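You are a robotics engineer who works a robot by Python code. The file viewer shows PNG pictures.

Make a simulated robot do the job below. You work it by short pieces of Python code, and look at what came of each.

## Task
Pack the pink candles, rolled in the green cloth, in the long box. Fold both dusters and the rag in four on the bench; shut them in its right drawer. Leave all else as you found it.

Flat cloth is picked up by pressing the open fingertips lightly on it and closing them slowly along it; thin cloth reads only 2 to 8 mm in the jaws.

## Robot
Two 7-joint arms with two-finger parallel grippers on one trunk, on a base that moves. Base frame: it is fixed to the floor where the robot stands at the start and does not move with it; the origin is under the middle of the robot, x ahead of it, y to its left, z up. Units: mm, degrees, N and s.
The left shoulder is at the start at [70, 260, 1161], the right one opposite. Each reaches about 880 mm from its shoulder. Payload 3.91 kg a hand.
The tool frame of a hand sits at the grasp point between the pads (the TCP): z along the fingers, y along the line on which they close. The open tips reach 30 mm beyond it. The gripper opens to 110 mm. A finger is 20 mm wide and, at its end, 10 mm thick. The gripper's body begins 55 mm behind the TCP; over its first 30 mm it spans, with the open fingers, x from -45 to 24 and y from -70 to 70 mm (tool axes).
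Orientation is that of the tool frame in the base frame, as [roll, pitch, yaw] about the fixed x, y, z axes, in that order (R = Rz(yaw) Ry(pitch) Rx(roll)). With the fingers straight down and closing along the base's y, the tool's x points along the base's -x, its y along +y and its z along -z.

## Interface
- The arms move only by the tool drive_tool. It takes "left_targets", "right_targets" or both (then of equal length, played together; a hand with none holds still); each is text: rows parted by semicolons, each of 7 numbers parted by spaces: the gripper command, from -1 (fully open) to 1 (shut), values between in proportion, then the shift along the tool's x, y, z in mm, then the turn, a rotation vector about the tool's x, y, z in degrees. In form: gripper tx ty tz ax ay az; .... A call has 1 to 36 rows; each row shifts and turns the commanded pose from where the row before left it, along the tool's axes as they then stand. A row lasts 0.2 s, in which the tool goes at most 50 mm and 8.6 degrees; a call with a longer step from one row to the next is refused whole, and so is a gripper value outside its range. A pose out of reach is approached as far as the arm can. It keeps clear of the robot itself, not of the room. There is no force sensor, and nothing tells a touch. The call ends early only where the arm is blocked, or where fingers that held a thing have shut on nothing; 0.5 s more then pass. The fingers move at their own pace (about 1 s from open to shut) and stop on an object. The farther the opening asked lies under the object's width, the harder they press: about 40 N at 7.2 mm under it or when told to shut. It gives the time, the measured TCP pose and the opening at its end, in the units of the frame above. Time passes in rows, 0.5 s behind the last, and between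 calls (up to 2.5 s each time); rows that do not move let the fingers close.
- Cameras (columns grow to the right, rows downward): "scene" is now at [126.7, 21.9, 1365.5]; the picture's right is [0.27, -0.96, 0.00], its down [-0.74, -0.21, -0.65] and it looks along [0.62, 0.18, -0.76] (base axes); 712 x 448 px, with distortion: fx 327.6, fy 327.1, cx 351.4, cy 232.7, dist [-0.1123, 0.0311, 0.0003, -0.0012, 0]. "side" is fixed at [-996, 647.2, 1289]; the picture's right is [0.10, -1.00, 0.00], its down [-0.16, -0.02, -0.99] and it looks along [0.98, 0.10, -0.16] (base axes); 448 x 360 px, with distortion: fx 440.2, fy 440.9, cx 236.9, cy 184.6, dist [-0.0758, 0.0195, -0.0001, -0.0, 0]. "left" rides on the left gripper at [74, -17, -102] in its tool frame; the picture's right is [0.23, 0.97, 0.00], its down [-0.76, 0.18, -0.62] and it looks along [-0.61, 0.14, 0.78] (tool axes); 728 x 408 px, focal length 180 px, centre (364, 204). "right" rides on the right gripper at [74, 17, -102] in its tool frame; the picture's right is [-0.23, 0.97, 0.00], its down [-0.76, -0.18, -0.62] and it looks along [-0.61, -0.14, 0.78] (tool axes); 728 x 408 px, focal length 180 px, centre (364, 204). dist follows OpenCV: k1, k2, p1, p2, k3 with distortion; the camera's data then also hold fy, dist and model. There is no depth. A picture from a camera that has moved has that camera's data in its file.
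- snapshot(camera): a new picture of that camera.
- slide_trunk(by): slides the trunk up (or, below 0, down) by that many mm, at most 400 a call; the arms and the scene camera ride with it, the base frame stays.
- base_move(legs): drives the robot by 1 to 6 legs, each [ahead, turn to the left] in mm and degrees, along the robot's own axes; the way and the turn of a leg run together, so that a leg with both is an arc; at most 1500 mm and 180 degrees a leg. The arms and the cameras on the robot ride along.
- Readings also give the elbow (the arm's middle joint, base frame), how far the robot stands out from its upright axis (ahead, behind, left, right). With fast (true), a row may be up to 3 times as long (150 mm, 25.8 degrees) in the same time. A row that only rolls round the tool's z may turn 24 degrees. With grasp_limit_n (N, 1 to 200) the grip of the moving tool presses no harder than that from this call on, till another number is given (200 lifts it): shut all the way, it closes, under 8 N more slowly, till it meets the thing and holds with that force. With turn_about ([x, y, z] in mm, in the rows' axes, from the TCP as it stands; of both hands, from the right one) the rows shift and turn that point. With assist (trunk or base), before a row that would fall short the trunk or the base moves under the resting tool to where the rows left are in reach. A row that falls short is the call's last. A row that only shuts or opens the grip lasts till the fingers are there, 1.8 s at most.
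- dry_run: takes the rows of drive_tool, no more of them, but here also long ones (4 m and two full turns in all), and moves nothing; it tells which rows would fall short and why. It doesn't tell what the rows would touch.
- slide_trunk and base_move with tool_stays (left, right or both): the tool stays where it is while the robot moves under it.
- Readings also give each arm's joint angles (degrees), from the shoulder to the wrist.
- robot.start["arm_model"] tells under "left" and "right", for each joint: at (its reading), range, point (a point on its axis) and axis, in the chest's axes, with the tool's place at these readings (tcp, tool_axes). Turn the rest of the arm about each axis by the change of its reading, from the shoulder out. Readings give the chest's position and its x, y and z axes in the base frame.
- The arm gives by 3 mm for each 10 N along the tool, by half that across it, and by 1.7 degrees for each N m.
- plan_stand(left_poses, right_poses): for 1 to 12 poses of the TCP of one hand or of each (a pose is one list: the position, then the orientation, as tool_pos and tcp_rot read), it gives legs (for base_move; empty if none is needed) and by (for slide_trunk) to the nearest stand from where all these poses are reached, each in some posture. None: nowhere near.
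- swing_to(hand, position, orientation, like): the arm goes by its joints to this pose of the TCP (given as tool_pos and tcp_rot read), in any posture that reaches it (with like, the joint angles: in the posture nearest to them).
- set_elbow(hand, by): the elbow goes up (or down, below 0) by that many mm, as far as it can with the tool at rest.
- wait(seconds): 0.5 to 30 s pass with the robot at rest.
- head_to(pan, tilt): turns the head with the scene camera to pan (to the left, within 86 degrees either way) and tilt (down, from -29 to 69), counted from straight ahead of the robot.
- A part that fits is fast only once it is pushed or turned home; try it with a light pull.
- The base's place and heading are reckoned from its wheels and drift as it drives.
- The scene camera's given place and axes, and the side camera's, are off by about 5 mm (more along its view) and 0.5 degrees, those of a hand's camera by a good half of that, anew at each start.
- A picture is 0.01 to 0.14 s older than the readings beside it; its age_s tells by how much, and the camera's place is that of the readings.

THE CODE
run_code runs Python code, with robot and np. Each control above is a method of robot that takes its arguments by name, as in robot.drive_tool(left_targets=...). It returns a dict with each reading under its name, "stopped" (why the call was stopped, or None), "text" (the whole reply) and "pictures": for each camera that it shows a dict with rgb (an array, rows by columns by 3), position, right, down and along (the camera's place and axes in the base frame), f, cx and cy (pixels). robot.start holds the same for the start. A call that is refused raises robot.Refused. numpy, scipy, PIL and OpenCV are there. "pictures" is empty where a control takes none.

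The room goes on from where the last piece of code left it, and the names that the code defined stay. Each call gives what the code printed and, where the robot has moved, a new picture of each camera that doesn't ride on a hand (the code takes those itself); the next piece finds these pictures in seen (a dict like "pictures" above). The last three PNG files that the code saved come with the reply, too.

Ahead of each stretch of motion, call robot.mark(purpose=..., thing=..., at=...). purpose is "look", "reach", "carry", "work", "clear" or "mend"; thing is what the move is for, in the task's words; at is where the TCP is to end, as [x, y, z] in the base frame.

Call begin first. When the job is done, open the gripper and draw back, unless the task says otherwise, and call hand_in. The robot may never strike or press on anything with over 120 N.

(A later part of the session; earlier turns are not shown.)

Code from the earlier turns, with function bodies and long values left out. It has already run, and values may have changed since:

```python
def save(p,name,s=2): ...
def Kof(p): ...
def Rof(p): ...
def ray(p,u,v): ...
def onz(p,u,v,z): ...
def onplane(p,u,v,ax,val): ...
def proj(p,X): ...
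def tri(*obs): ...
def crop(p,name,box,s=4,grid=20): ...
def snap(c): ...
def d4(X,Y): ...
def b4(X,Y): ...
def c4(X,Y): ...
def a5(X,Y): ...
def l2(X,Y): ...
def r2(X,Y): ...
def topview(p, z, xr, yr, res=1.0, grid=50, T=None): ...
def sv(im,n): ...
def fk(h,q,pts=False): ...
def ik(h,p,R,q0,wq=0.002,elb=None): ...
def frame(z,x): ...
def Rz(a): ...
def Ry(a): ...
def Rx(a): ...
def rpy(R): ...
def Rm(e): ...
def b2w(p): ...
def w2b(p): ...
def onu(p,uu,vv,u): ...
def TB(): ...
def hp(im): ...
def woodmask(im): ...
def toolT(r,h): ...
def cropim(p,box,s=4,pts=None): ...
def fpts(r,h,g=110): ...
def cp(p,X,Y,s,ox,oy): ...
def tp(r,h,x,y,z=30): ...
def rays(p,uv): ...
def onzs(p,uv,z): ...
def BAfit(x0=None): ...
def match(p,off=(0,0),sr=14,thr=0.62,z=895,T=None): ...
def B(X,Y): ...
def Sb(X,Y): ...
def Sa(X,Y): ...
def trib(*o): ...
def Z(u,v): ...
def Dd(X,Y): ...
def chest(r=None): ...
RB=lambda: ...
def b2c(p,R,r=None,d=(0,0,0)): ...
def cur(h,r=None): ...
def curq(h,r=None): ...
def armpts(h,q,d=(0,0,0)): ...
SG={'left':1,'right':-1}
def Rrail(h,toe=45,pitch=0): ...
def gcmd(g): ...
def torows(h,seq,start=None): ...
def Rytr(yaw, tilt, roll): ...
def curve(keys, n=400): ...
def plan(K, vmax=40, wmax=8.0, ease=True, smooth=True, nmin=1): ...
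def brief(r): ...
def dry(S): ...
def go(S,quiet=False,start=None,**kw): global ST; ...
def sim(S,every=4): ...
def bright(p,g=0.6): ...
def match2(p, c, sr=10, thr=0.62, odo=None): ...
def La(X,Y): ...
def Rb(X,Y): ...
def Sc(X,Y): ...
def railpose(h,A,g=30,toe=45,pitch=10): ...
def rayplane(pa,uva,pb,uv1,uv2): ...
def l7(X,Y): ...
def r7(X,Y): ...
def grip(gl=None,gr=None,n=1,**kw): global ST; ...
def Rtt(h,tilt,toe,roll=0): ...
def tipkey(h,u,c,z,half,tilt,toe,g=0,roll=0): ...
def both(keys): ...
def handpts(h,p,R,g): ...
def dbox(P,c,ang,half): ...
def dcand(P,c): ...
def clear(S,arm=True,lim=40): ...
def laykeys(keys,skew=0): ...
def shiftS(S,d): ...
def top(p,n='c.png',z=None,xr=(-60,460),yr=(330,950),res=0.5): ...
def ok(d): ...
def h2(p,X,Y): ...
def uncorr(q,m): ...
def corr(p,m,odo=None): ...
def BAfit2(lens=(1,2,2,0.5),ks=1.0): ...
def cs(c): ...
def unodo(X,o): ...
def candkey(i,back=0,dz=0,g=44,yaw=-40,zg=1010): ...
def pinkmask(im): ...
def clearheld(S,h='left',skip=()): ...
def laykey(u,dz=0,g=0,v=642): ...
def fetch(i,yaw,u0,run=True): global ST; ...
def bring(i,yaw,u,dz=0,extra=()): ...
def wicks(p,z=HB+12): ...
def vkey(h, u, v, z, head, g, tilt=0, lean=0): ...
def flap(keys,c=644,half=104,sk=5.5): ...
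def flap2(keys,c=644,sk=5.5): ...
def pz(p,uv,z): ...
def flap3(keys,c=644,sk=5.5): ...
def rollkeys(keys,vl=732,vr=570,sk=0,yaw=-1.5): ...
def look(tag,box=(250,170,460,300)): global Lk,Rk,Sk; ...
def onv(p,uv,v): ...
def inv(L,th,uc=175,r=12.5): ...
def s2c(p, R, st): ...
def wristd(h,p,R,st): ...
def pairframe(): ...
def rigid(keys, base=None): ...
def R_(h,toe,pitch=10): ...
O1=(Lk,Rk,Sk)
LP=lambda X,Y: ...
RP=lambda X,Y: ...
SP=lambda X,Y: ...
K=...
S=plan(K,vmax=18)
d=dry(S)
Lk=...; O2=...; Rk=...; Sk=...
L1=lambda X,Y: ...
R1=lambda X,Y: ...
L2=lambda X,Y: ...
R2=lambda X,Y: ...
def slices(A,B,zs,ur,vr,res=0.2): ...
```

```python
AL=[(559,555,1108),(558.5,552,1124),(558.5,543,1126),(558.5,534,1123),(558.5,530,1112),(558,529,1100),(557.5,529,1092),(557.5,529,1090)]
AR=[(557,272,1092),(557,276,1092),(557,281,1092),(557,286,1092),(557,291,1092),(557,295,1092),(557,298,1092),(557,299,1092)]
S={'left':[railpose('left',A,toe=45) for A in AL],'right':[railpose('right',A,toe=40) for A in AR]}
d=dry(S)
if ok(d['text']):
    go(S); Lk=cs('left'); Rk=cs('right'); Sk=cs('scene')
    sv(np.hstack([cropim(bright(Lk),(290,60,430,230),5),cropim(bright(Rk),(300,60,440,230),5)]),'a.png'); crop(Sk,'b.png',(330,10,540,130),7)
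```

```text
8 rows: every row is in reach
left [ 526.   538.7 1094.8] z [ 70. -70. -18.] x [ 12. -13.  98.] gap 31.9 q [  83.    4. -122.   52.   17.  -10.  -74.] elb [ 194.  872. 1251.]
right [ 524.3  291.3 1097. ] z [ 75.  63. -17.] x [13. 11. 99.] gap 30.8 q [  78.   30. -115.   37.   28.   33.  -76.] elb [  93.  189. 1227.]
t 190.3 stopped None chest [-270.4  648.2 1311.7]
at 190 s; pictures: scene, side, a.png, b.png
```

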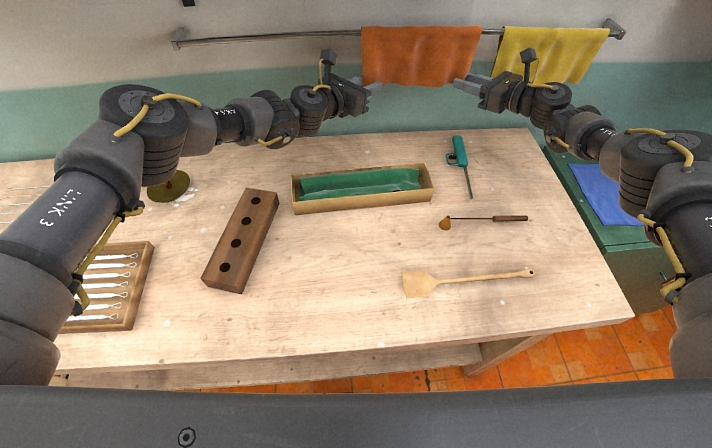

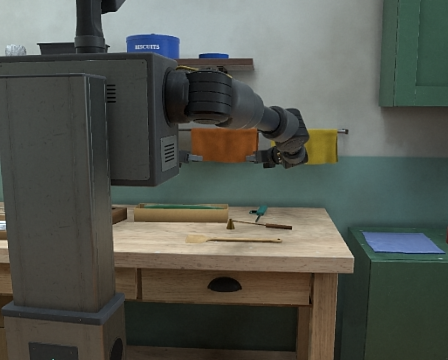

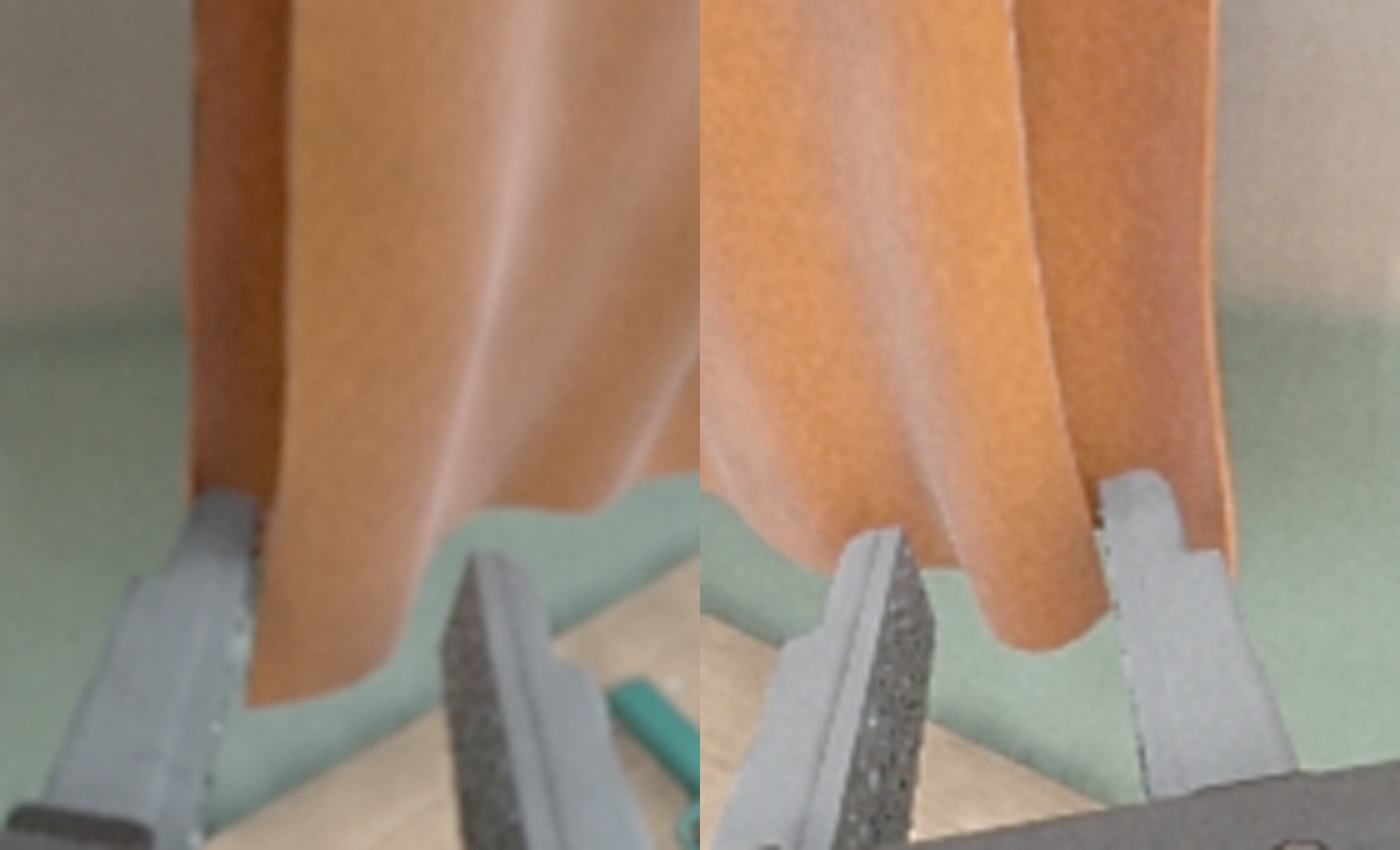

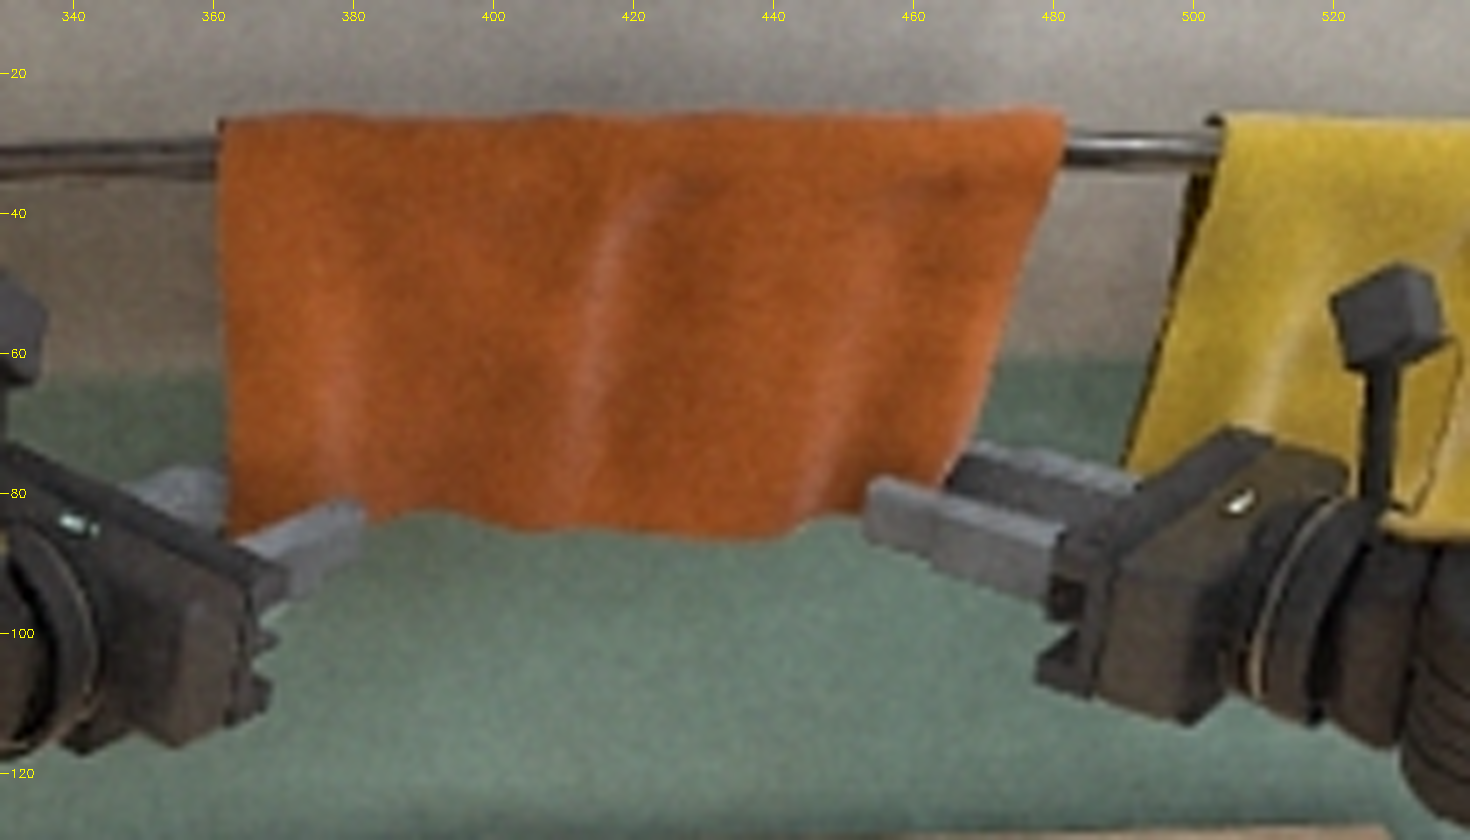

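```python
S={}
for h,dz in(('left',5),('right',11)):
    p,R=cur(h); n=-SG[h]*R[:,1]; z=R[:,2].copy(); z[2]=0
    S[h]=[(p+z*dz*a+n*b,R,g) for a,b,g in((0.5,0,30),(1,0,30),(1,2,22),(1,4,14),(1,6,0),(1,6,0),(1,6,0))]
d=dry(S)
if ok(d['text']):
    go(S); Lk=cs('left'); Rk=cs('right'); Sk=cs('scene')
    sv(np.hstack([cropim(bright(Lk),(290,60,430,230),5),cropim(bright(Rk),(300,60,440,230),5)]),'a.png'); crop(Sk,'b.png',(330,10,540,130),7)
```

```text
7 rows: every row is in reach
left [ 533.7  538.3 1095. ] z [ 70. -70. -18.] x [ 12. -13.  98.] gap 8.6 q [  83.    3. -121.   48.   17.   -8.  -74.] elb [ 193.  865. 1247.]
right [ 536.3  294.4 1096.9] z [ 75.  64. -17.] x [13. 11. 98.] gap 2.4 q [  76.   26. -112.   28.   26.   38.  -76.] elb [ 103.  214. 1215.]
t 191.9 stopped None chest [-270.4  648.  1311.7]
at 192 s; pictures: scene, side, a.png, b.png
```

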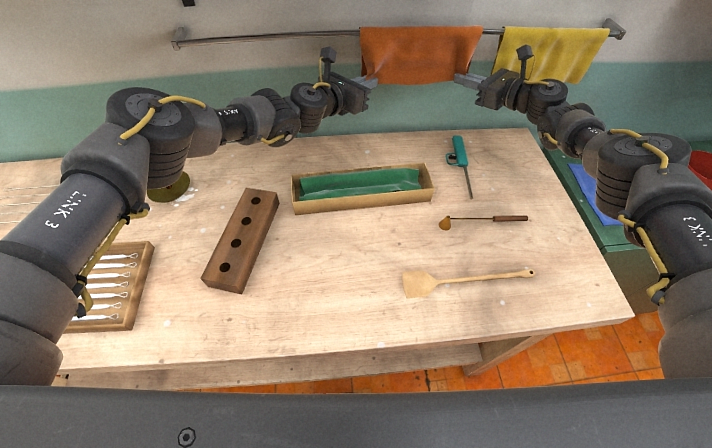

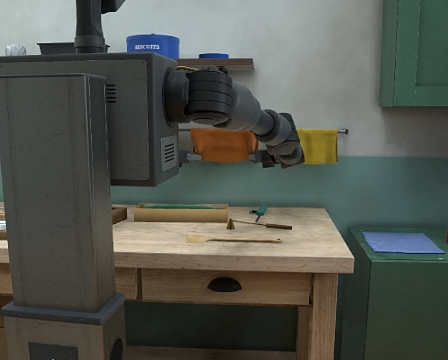

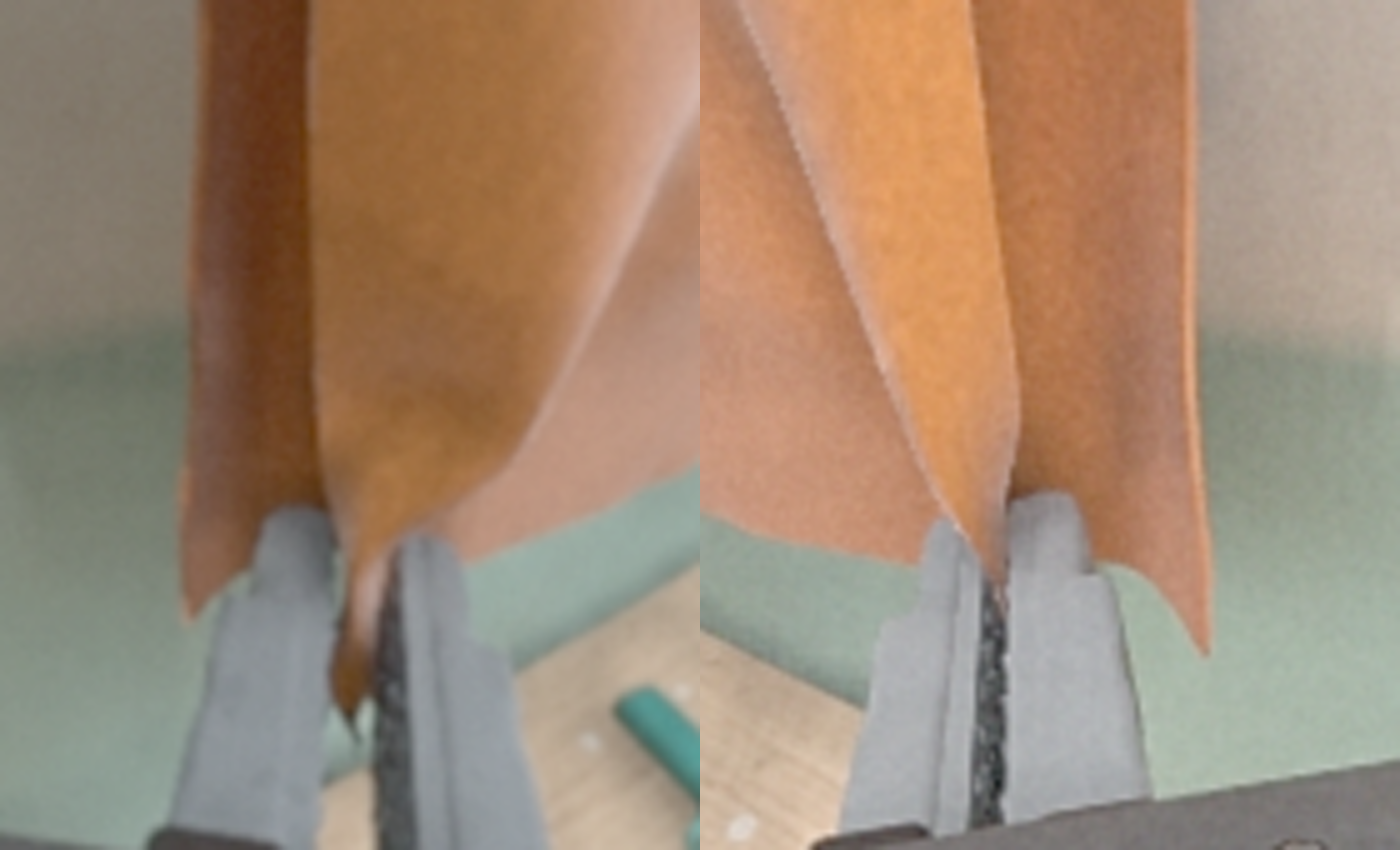

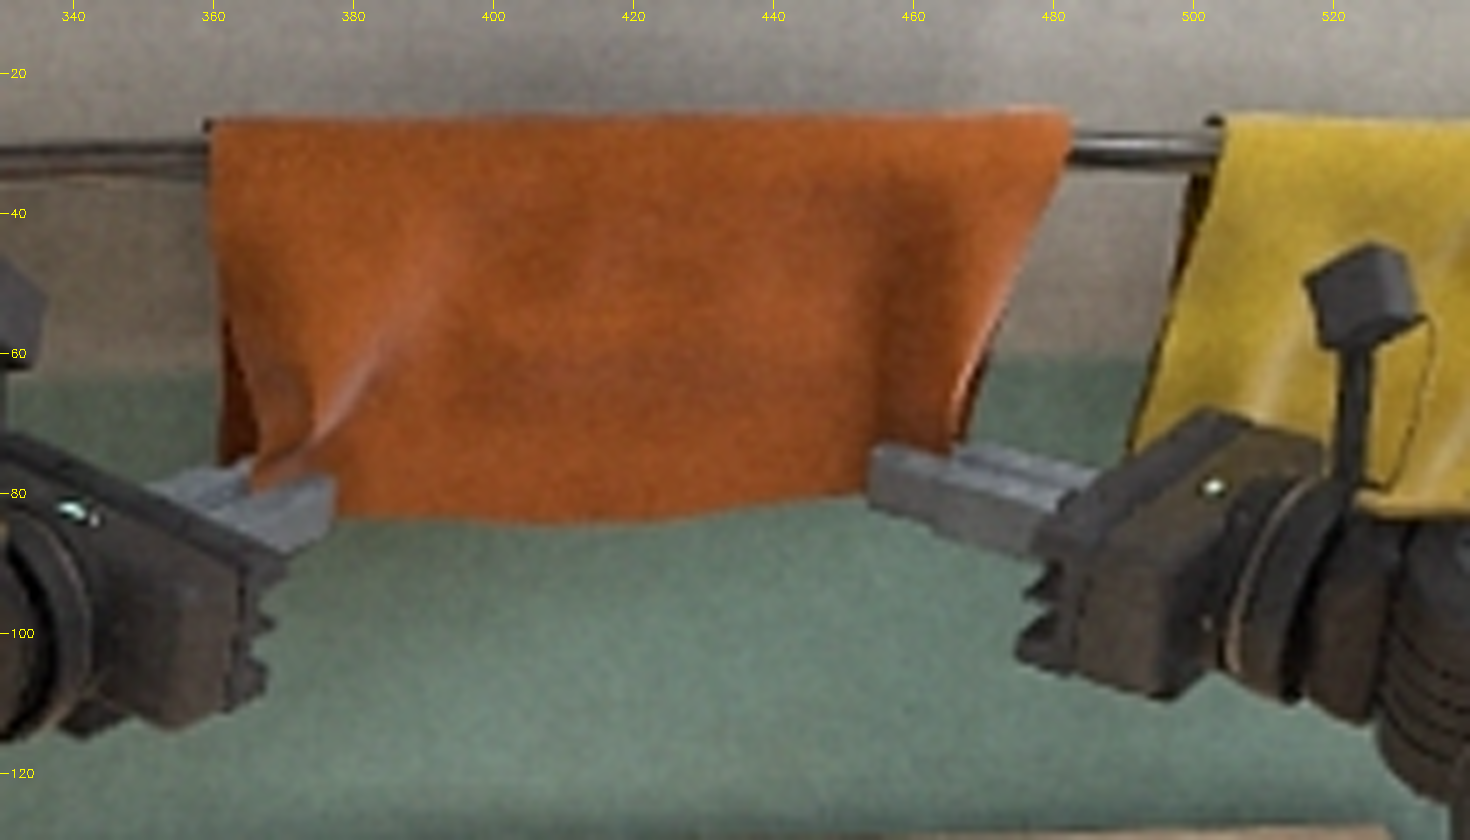

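```python
def tips(h): p,R=cur(h); return p+30*R[:,2]
print(tips('left'),tips('right'))
K=both([(510,416,1116,102.5,22,44),(445,417,1180,103,34,45),(380,420,1232,103,44,45),(315,432,1262,103,52,45),(250,490,1240,103,58,45),(205,535,1170,103,62,45)])
S=plan(K,vmax=30,wmax=6); clear(S,lim=70); d=dry(S)
if ok(d['text']):
    robot.mark(purpose='carry',thing='orange duster',at=b2w(S['left'][-1][0]).tolist())
    go(S); Lk=cs('left'); Rk=cs('right'); Sk=cs('scene')
    sv(np.vstack([cropim(Lk,(130,0,728,300),2),cropim(Rk,(0,0,598,300),2)]),'a.png'); crop(Sk,'b.png',(240,60,540,320),4)
```

```text
[ 554.6  517.4 1089.7] [ 558.8  313.5 1091.7]
left {'shelf': (34.7, 9)} ikerr 0.0 qmin [  84.    4. -120.   52.  -38.  -22.  -72.] qmax [ 115.   36. -100.  135.   15.   -9.   -2.]
right {'shelf': (67.0, 10)} ikerr 0.0 qmin [  78.   29. -129.   34.  -25.   10.  -74.] qmax [ 131.   60. -114.  126.   25.   36.  -34.]
19 rows: every row is in reach
left [ 194.7  659.5 1188.3] z [ 33. -71. -62.] x [88.  0. 47.] gap 8.4 q [ 108.   36. -103.  135.  -36.  -22.   -5.] elb [ 144. 1077. 1405.]
right [ 195.9  413.  1188. ] z [ 33.  71. -62.] x [88. -0. 47.] gap 2.4 q [ 120.   59. -123.  126.  -24.   10.  -34.] elb [ -53.   56. 1405.]
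t 196.5 stopped None chest [-270.4  647.9 1312.1]
at 197 s; pictures: scene, side, a.png, b.png
```

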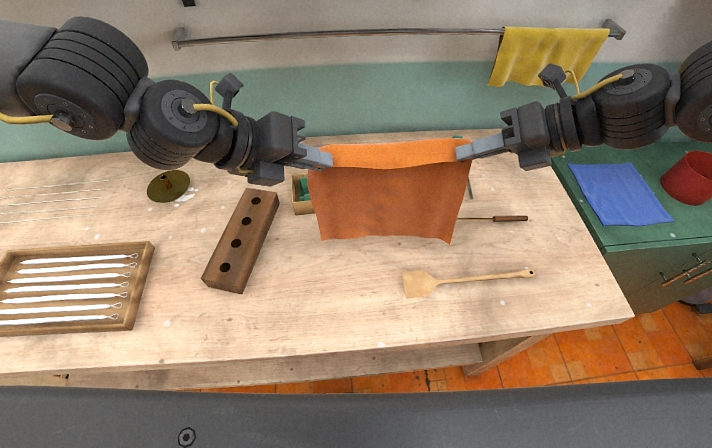

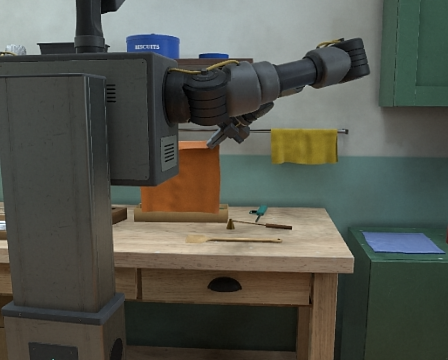

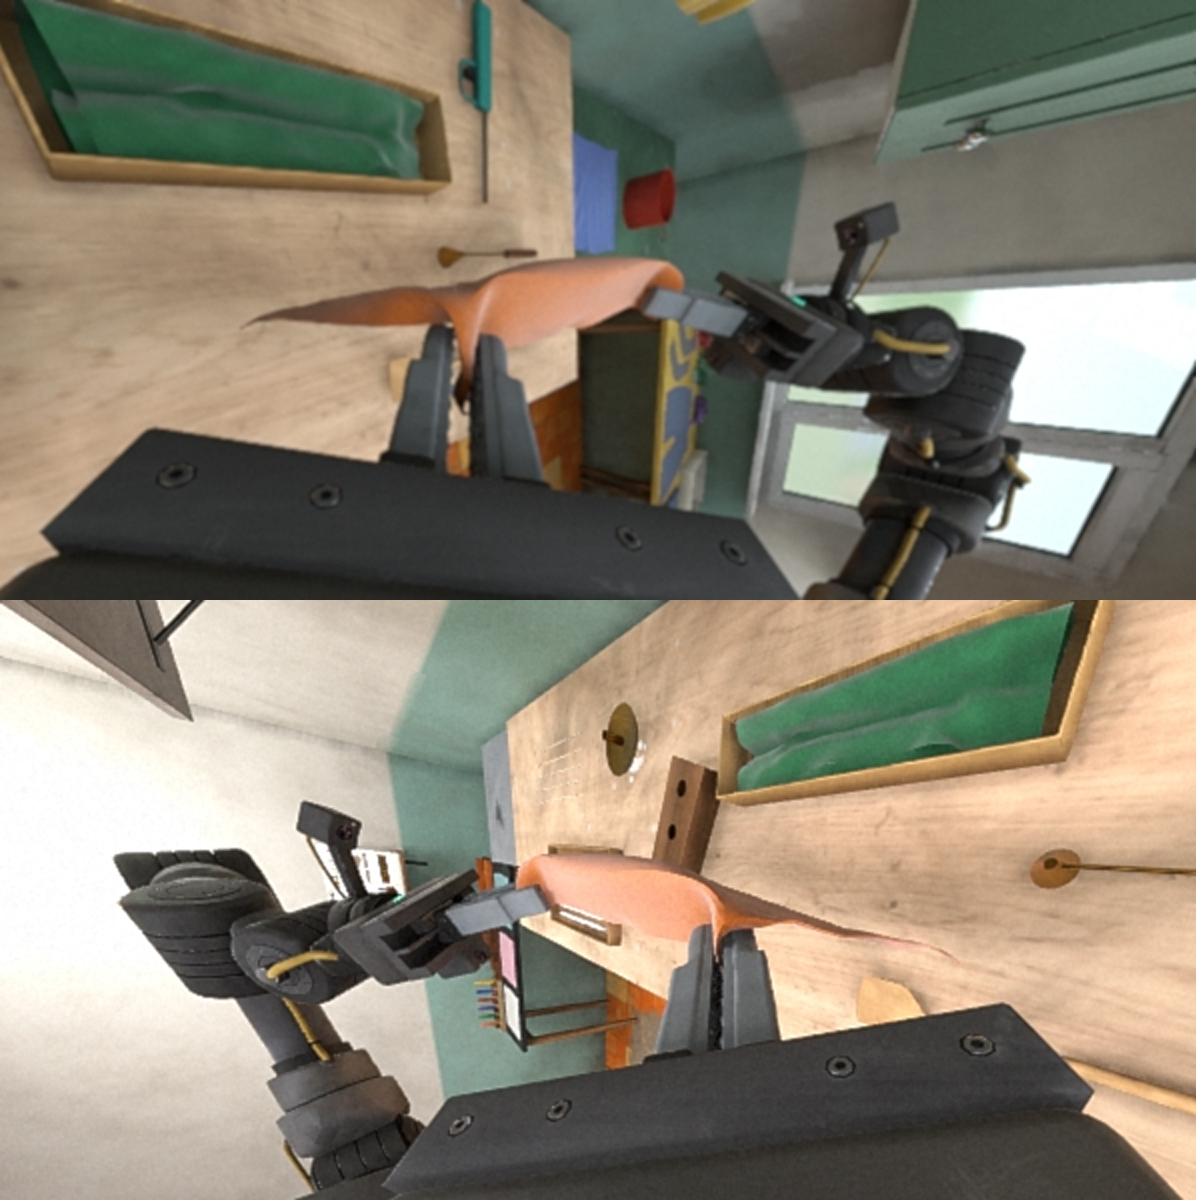

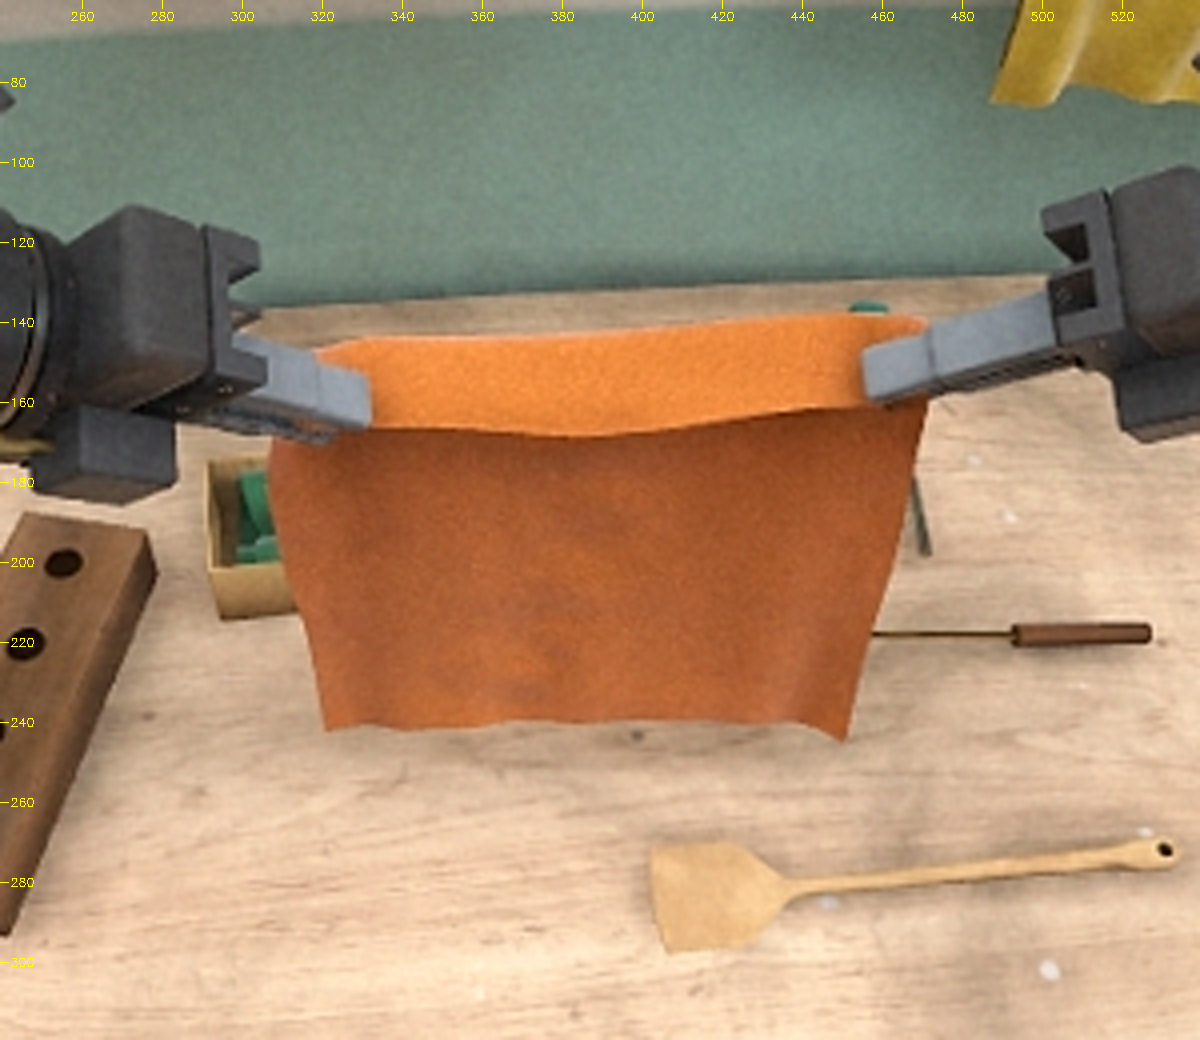

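```python
sd=cs('side')
SP=lambda X,Y:(Sk,*cp(0,X,Y,4,240,60))
BL=trib(SP(326,730),(Lk,*cp(0,243,326,2,130,0))); BR=trib(SP(846,741),(Rk,*cp(0,958,360,2,0,0))); print(BL,BR)
print('mid bottom',[pz(Sk,SP(X,Y)[1:],BL[0][2]) for X,Y in((400,728),(520,720),(650,720),(790,721))])
print('held edge',[pz(Sk,SP(X,Y)[1:],1160) for X,Y in((372,428),(600,436),(860,407))],tips('left'),tips('right'))
crop(sd,'a.png',(120,120,260,230),9)
```

```text
(array([216.3, 657.6, 932.2]), [5.6, 5.6]) (array([186.1, 396.9, 935.1]), [8.0, 8.0])
mid bottom [array([211., 624., 932.]), array([210., 560., 932.]), array([204., 492., 932.]), array([197., 417., 932.])]
held edge [array([ 203.,  629., 1160.]), array([ 191.,  544., 1160.]), array([ 199.,  440., 1160.])] [ 204.7  638.3 1169.6] [ 205.8  434.3 1169.3]
at 200 s; pictures: a.png
```

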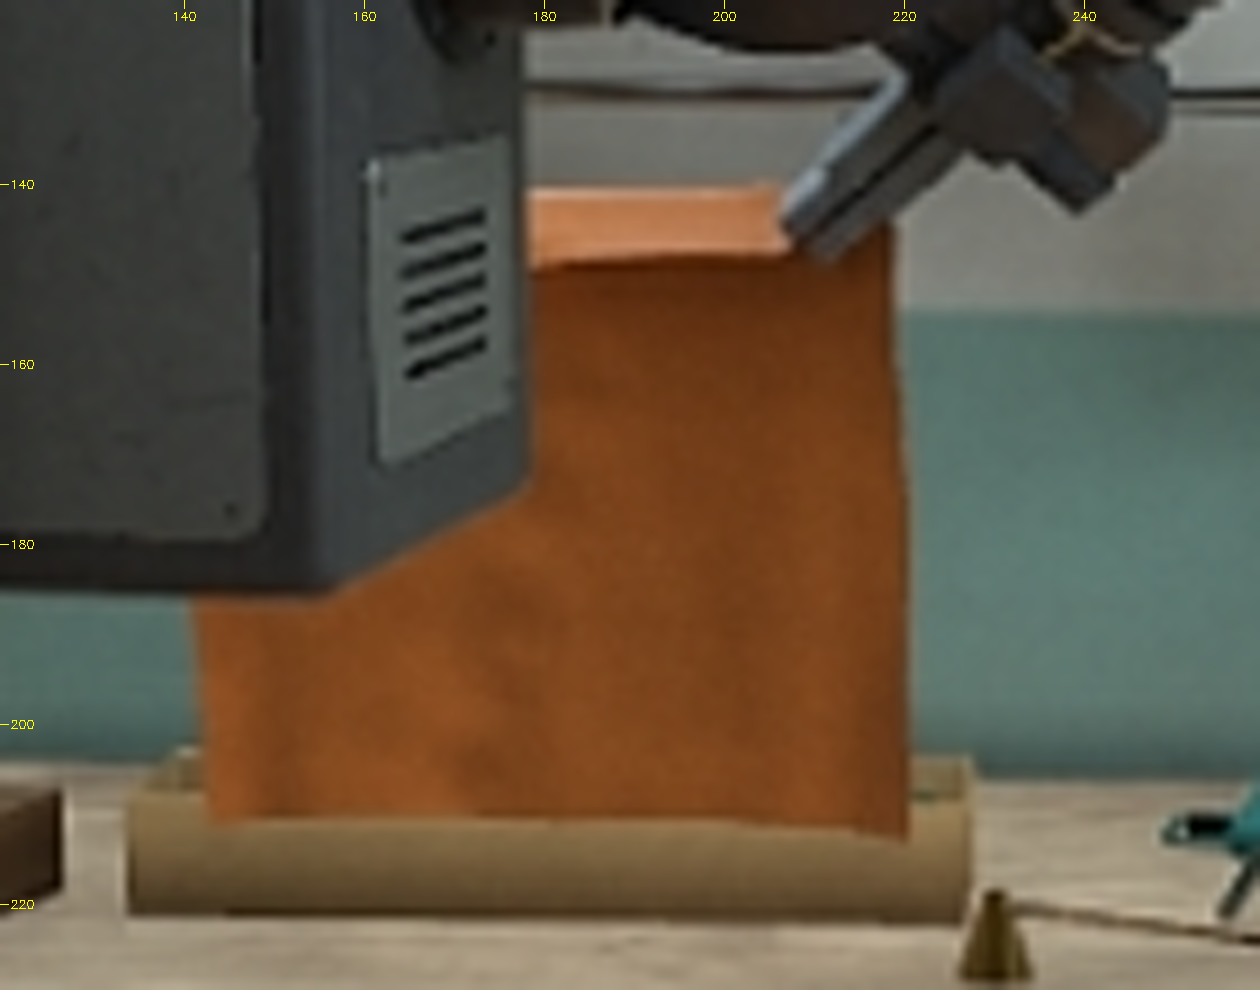

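```python
Lk=cs('left'); Rk=cs('right'); Sk=cs('scene'); sd=cs('side')
sv(np.vstack([cropim(Lk,(200,100,500,230),4),cropim(Rk,(230,90,530,220),4)]),'a.png'); crop(Sk,'b.png',(290,130,490,260),7); crop(sd,'c.png',(120,120,260,230),9)
```

```text
at 200 s; pictures: a.png, b.png, c.png
```

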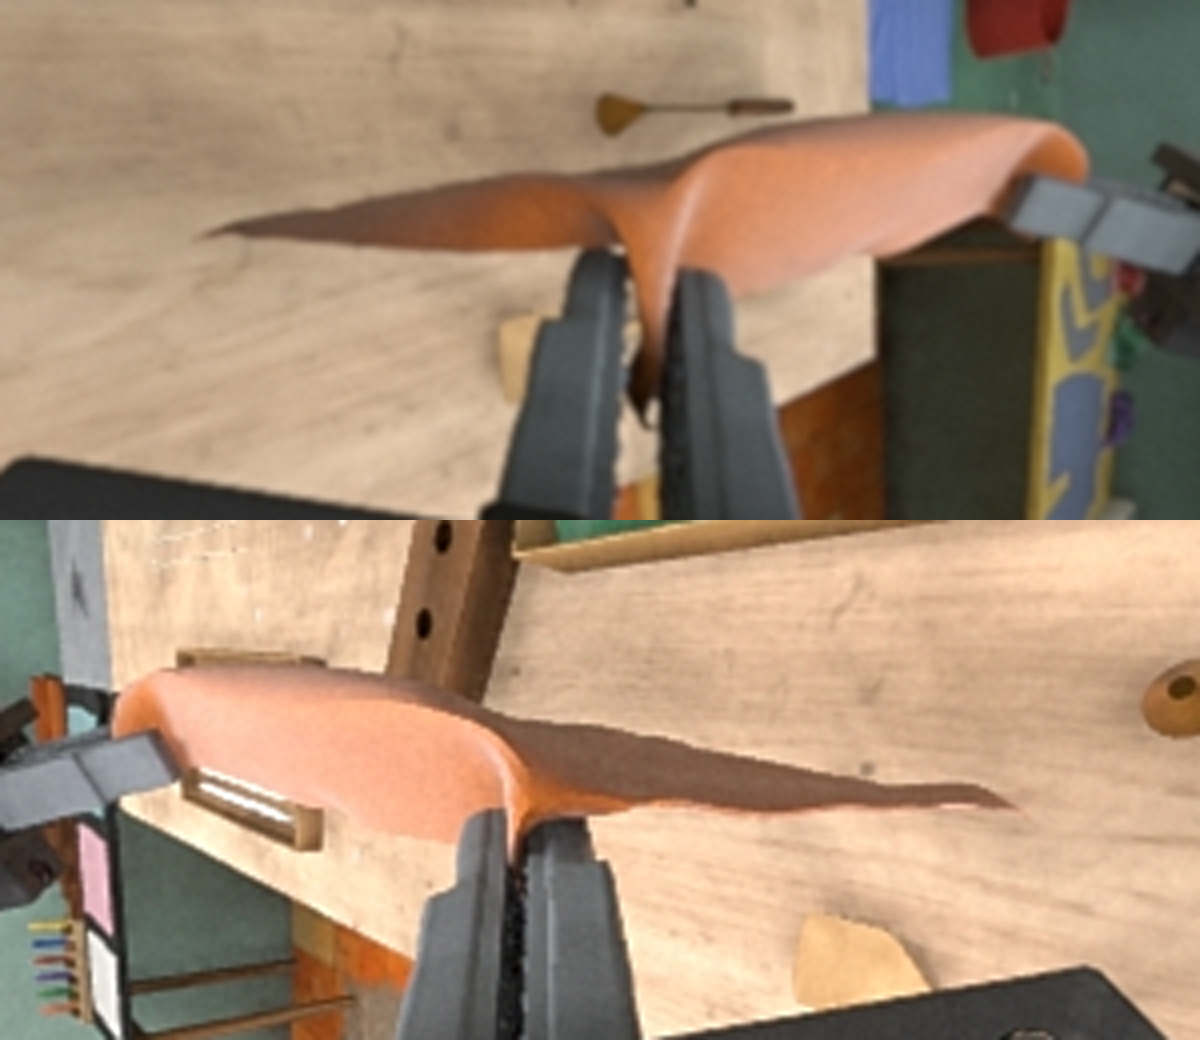

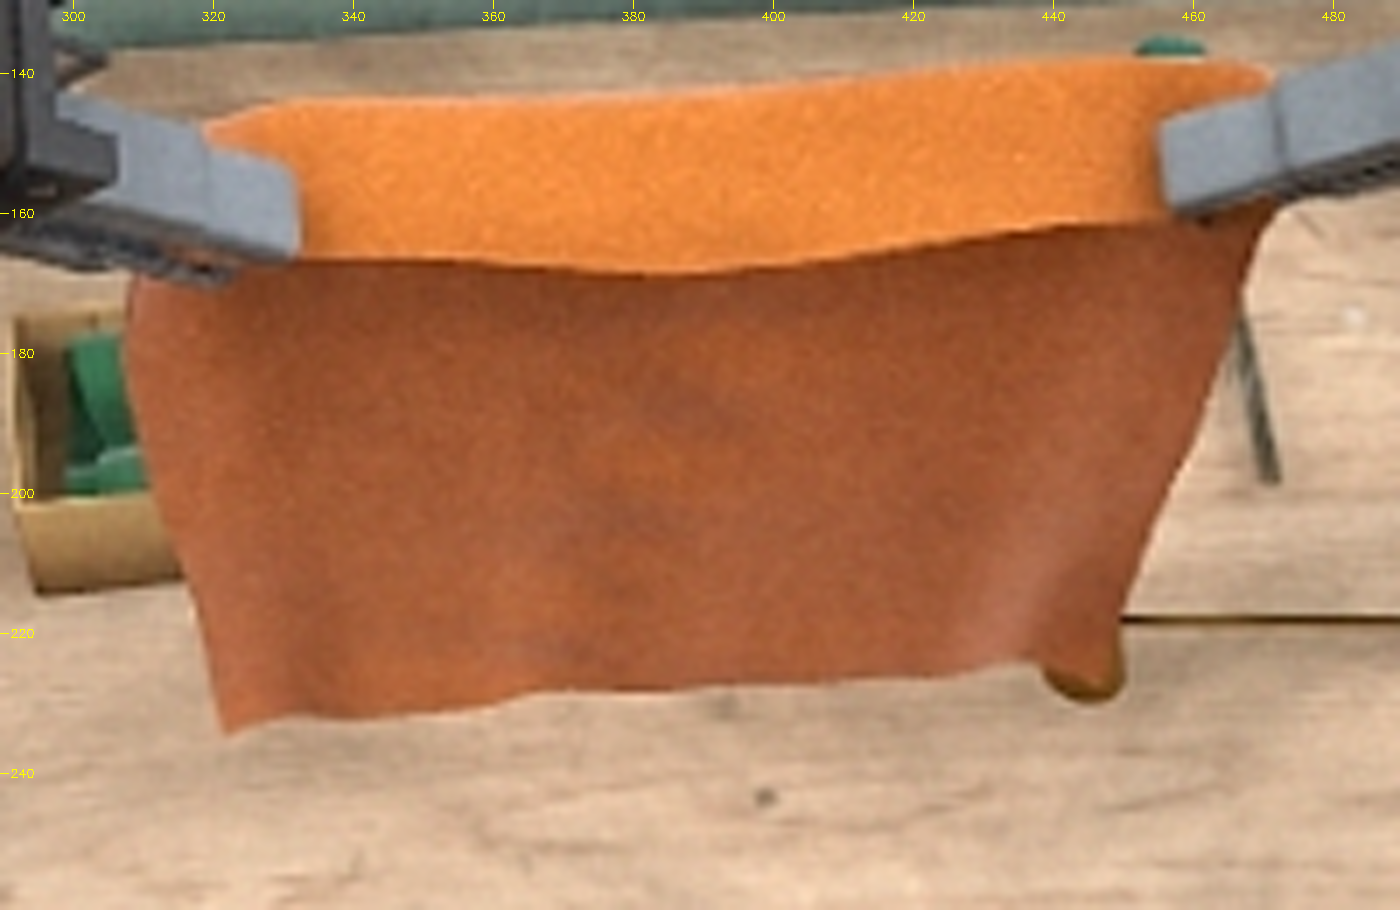

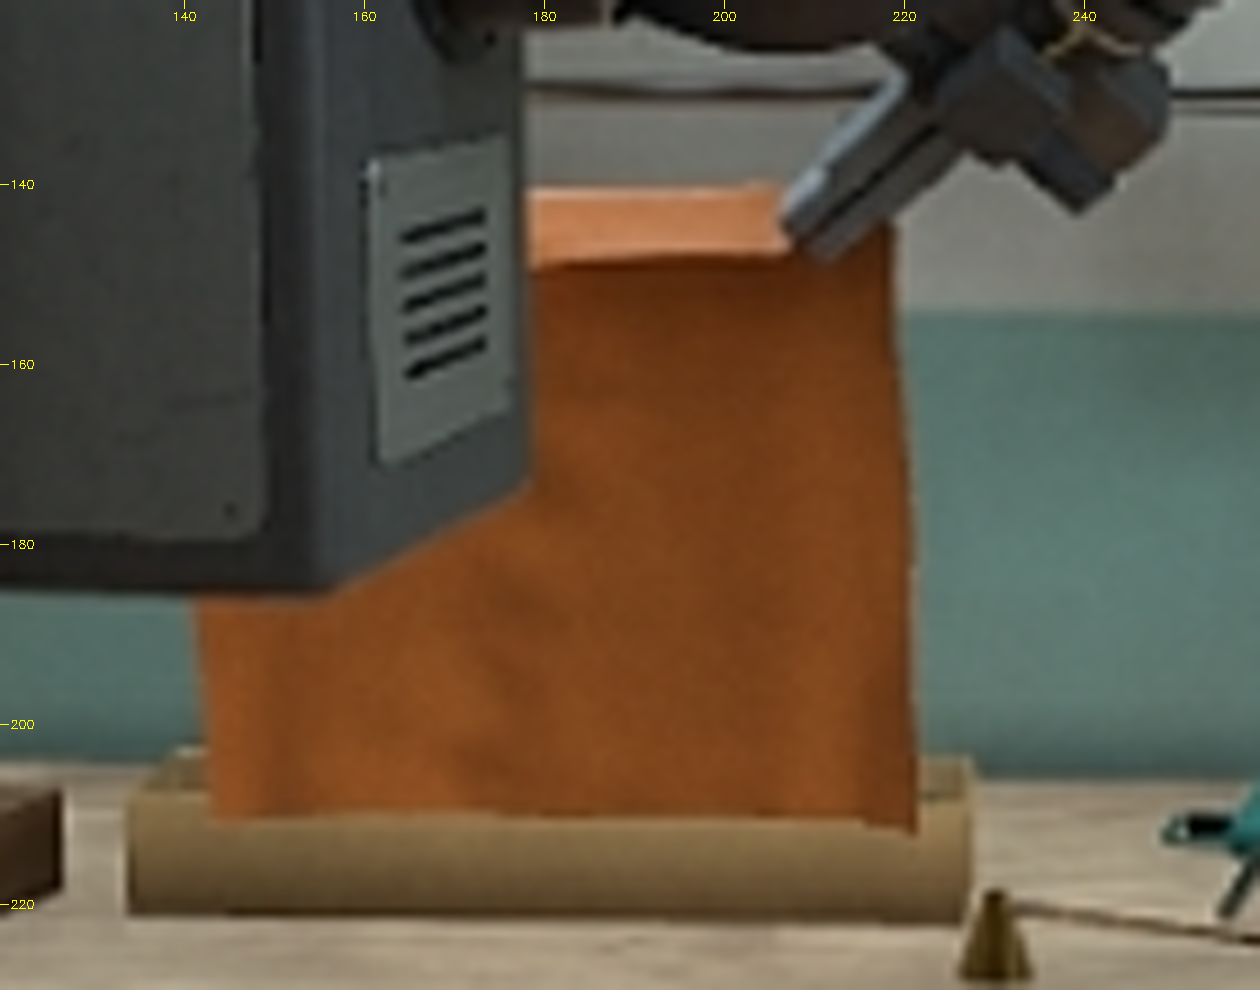

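```python
SP=lambda X,Y:(Sk,*cp(0,X,Y,7,290,130)); DP=lambda X,Y:(sd,*cp(0,X,Y,9,120,120))
print(trib(SP(224,736),(Lk,*cp(0,195,240,4,200,100))), trib(SP(224,736),(Lk,*cp(0,195,240,4,200,100)),DP(211,823)))
print(trib(SP(1098,682),(Rk,*cp(0,1030,817-520,4,230,90))), trib(SP(1098,682),(Rk,*cp(0,1030,817-520,4,230,90)),DP(917,836)))
print('mid bottom',[pz(Sk,SP(X,Y)[1:],955) for X,Y in((300,716),(450,710),(600,690),(800,683),(1020,663))])
```

```text
(array([223.7, 659.2, 945.1]), [0.8, 0.8]) (array([224.1, 659.1, 943. ]), [1.0, 1.2, 0.6])
(array([217.7, 395.6, 948.3]), [0.6, 0.6]) (array([218.3, 394.9, 945.4]), [1.0, 1.7, 1.3])
mid bottom [array([222., 637., 955.]), array([220., 593., 955.]), array([223., 548., 955.]), array([220., 488., 955.]), array([222., 420., 955.])]
at 200 s; pictures: none, as the robot has not moved
```

```python
C0=544; HF=102.5
K=both([(175,540,1155,HF,63,45),(150,C0,1130,HF,64,45),(152,C0,1111,HF,64,45),(166,C0,1097,HF,64,45),(200,C0,1066,HF,65,45),(250,C0,1018,HF,67,44),(296,C0,974,HF,69,43)])
S=plan(K,vmax=17,wmax=5); clear(S,lim=70); d=dry(S)
if ok(d['text']):
    robot.mark(purpose='work',thing='orange duster',at=b2w(S['left'][-1][0]).tolist())
    go(S); Lk=cs('left'); Rk=cs('right'); Sk=cs('scene')
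    sv(np.vstack([cropim(Lk,(130,0,728,300),2),cropim(Rk,(0,0,598,300),2)]),'a.png'); top(Sk,'b.png',z=881,xr=(100,420),yr=(330,780),res=0.35)
```

```text
left {'box': (48.8, 17)} ikerr 0.0 qmin [  89.   32. -119.  105.  -36.  -35.  -30.] qmax [ 109.   36. -104.  143.  -14.  -11.   -2.]
right {'box': (54.5, 17), 'snuffer': (61.8, 17)} ikerr 0.0 qmin [  93.   42. -127.   97.  -24.   -0.  -44.] qmax [ 120.   63. -123.  136.  -11.   14.  -34.]
18 rows: every row is in reach
left [287.9 666.  994.4] z [ 26. -68. -68.] x [93. -0. 36.] gap 8.4 q [  82.   34. -107.  105.  -23.  -12.  -34.] elb [ 161. 1061. 1256.]
right [288.4 420.8 995.2] z [ 27.  68. -68.] x [93. -0. 36.] gap 2.4 q [  92.   43. -123.   97.  -14.   13.  -46.] elb [  52.  120. 1303.]
t 204.3 stopped None chest [-270.7  648.2 1311.4]
at 204 s; pictures: scene, side, a.png, b.png
```

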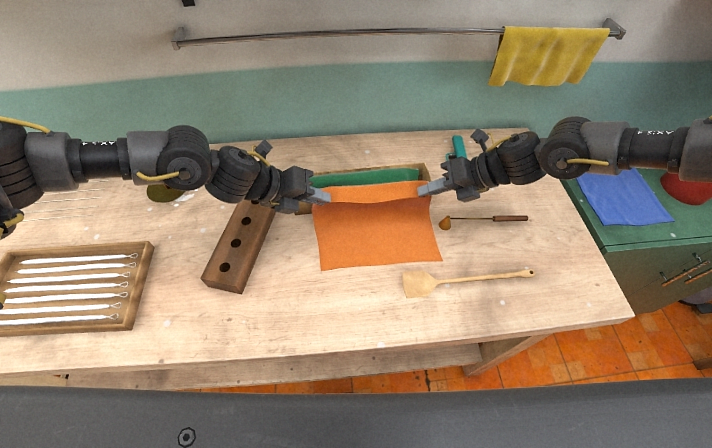

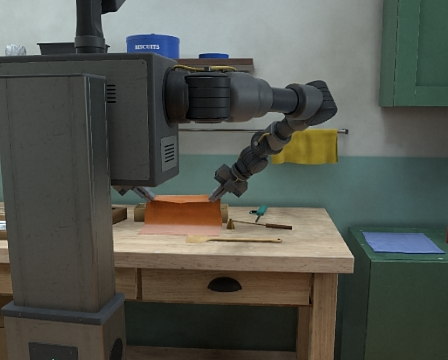

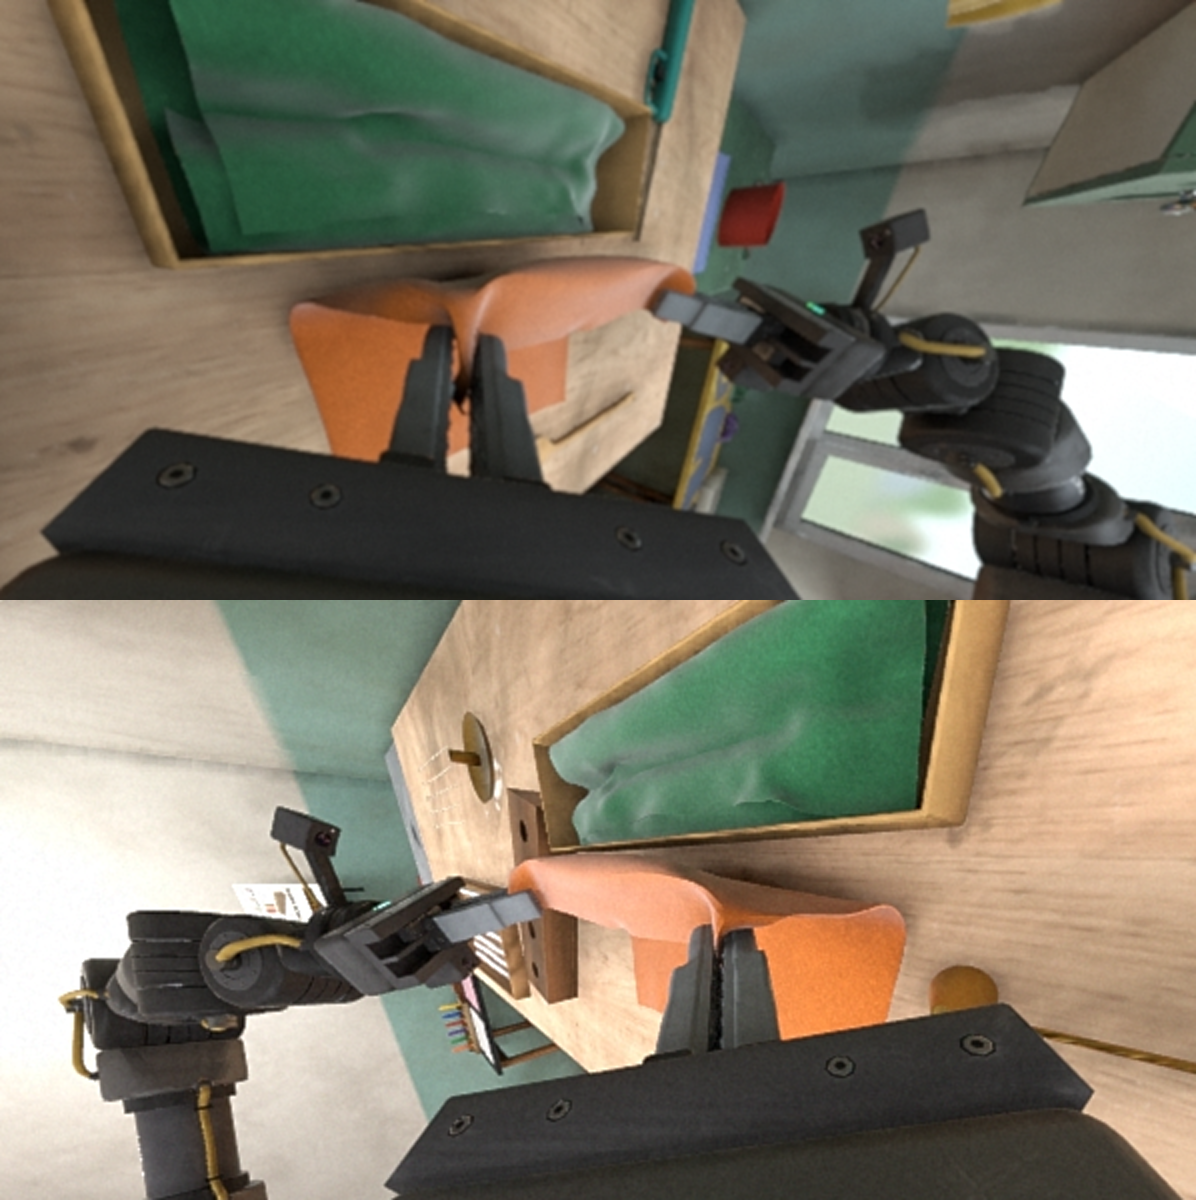

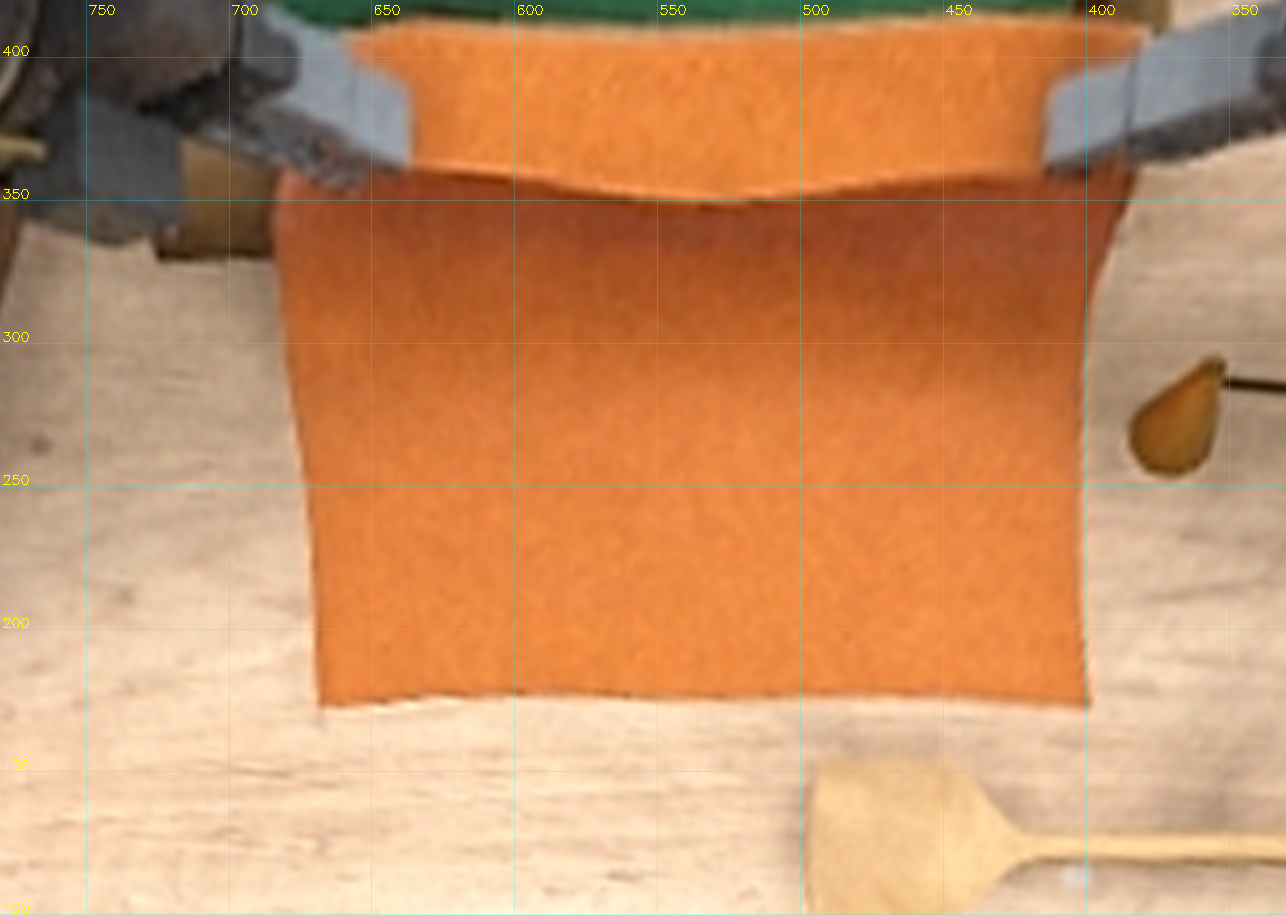

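```python
C0=542.5
K=both([(264,543.5,965,HF,74,43),(226,543,936,HF,80,42),(198,C0,907,HF,85,41),(186,C0,893,HF,87,40)])
S=plan(K,vmax=16,wmax=5); clear(S,lim=70); d=dry(S)
if ok(d['text']):
    go(S); Lk=cs('left'); Rk=cs('right'); Sk=cs('scene')
    sv(np.vstack([cropim(Lk,(130,0,728,300),2),cropim(Rk,(0,0,598,300),2)]),'a.png'); top(Sk,'b.png',z=883,xr=(100,420),yr=(330,780),res=0.35)
```

```text
left {'stand': (50.9, 9), 'box': (52.6, 0), 'bench': (6.2, 9)} ikerr 0.0 qmin [  75.   32. -110.  106.  -26.  -12.  -33.] qmax [  82.   35. -107.  110.  -23.  -12.  -24.]
right {'box': (59.4, 0), 'bench': (6.2, 9), 'snuffer': (41.1, 6)} ikerr 0.0 qmin [  86.   44. -127.   98.  -18.   12.  -45.] qmax [  92.   45. -123.  103.  -14.   14.  -39.]
10 rows: every row is in reach
left [184.9 664.1 916.3] z [  4. -65. -76.] x [100.  -0.   6.] gap 8.4 q [  74.   32. -110.  109.  -26.  -12.  -24.] elb [ 154. 1051. 1212.]
right [184.6 420.3 916.4] z [  4.  64. -76.] x [100.   0.   5.] gap 2.4 q [  84.   44. -124.  103.  -21.   12.  -40.] elb [  41.  114. 1267.]
t 206.9 stopped None chest [-270.5  648.2 1312.2]
at 207 s; pictures: scene, side, a.png, b.png
```

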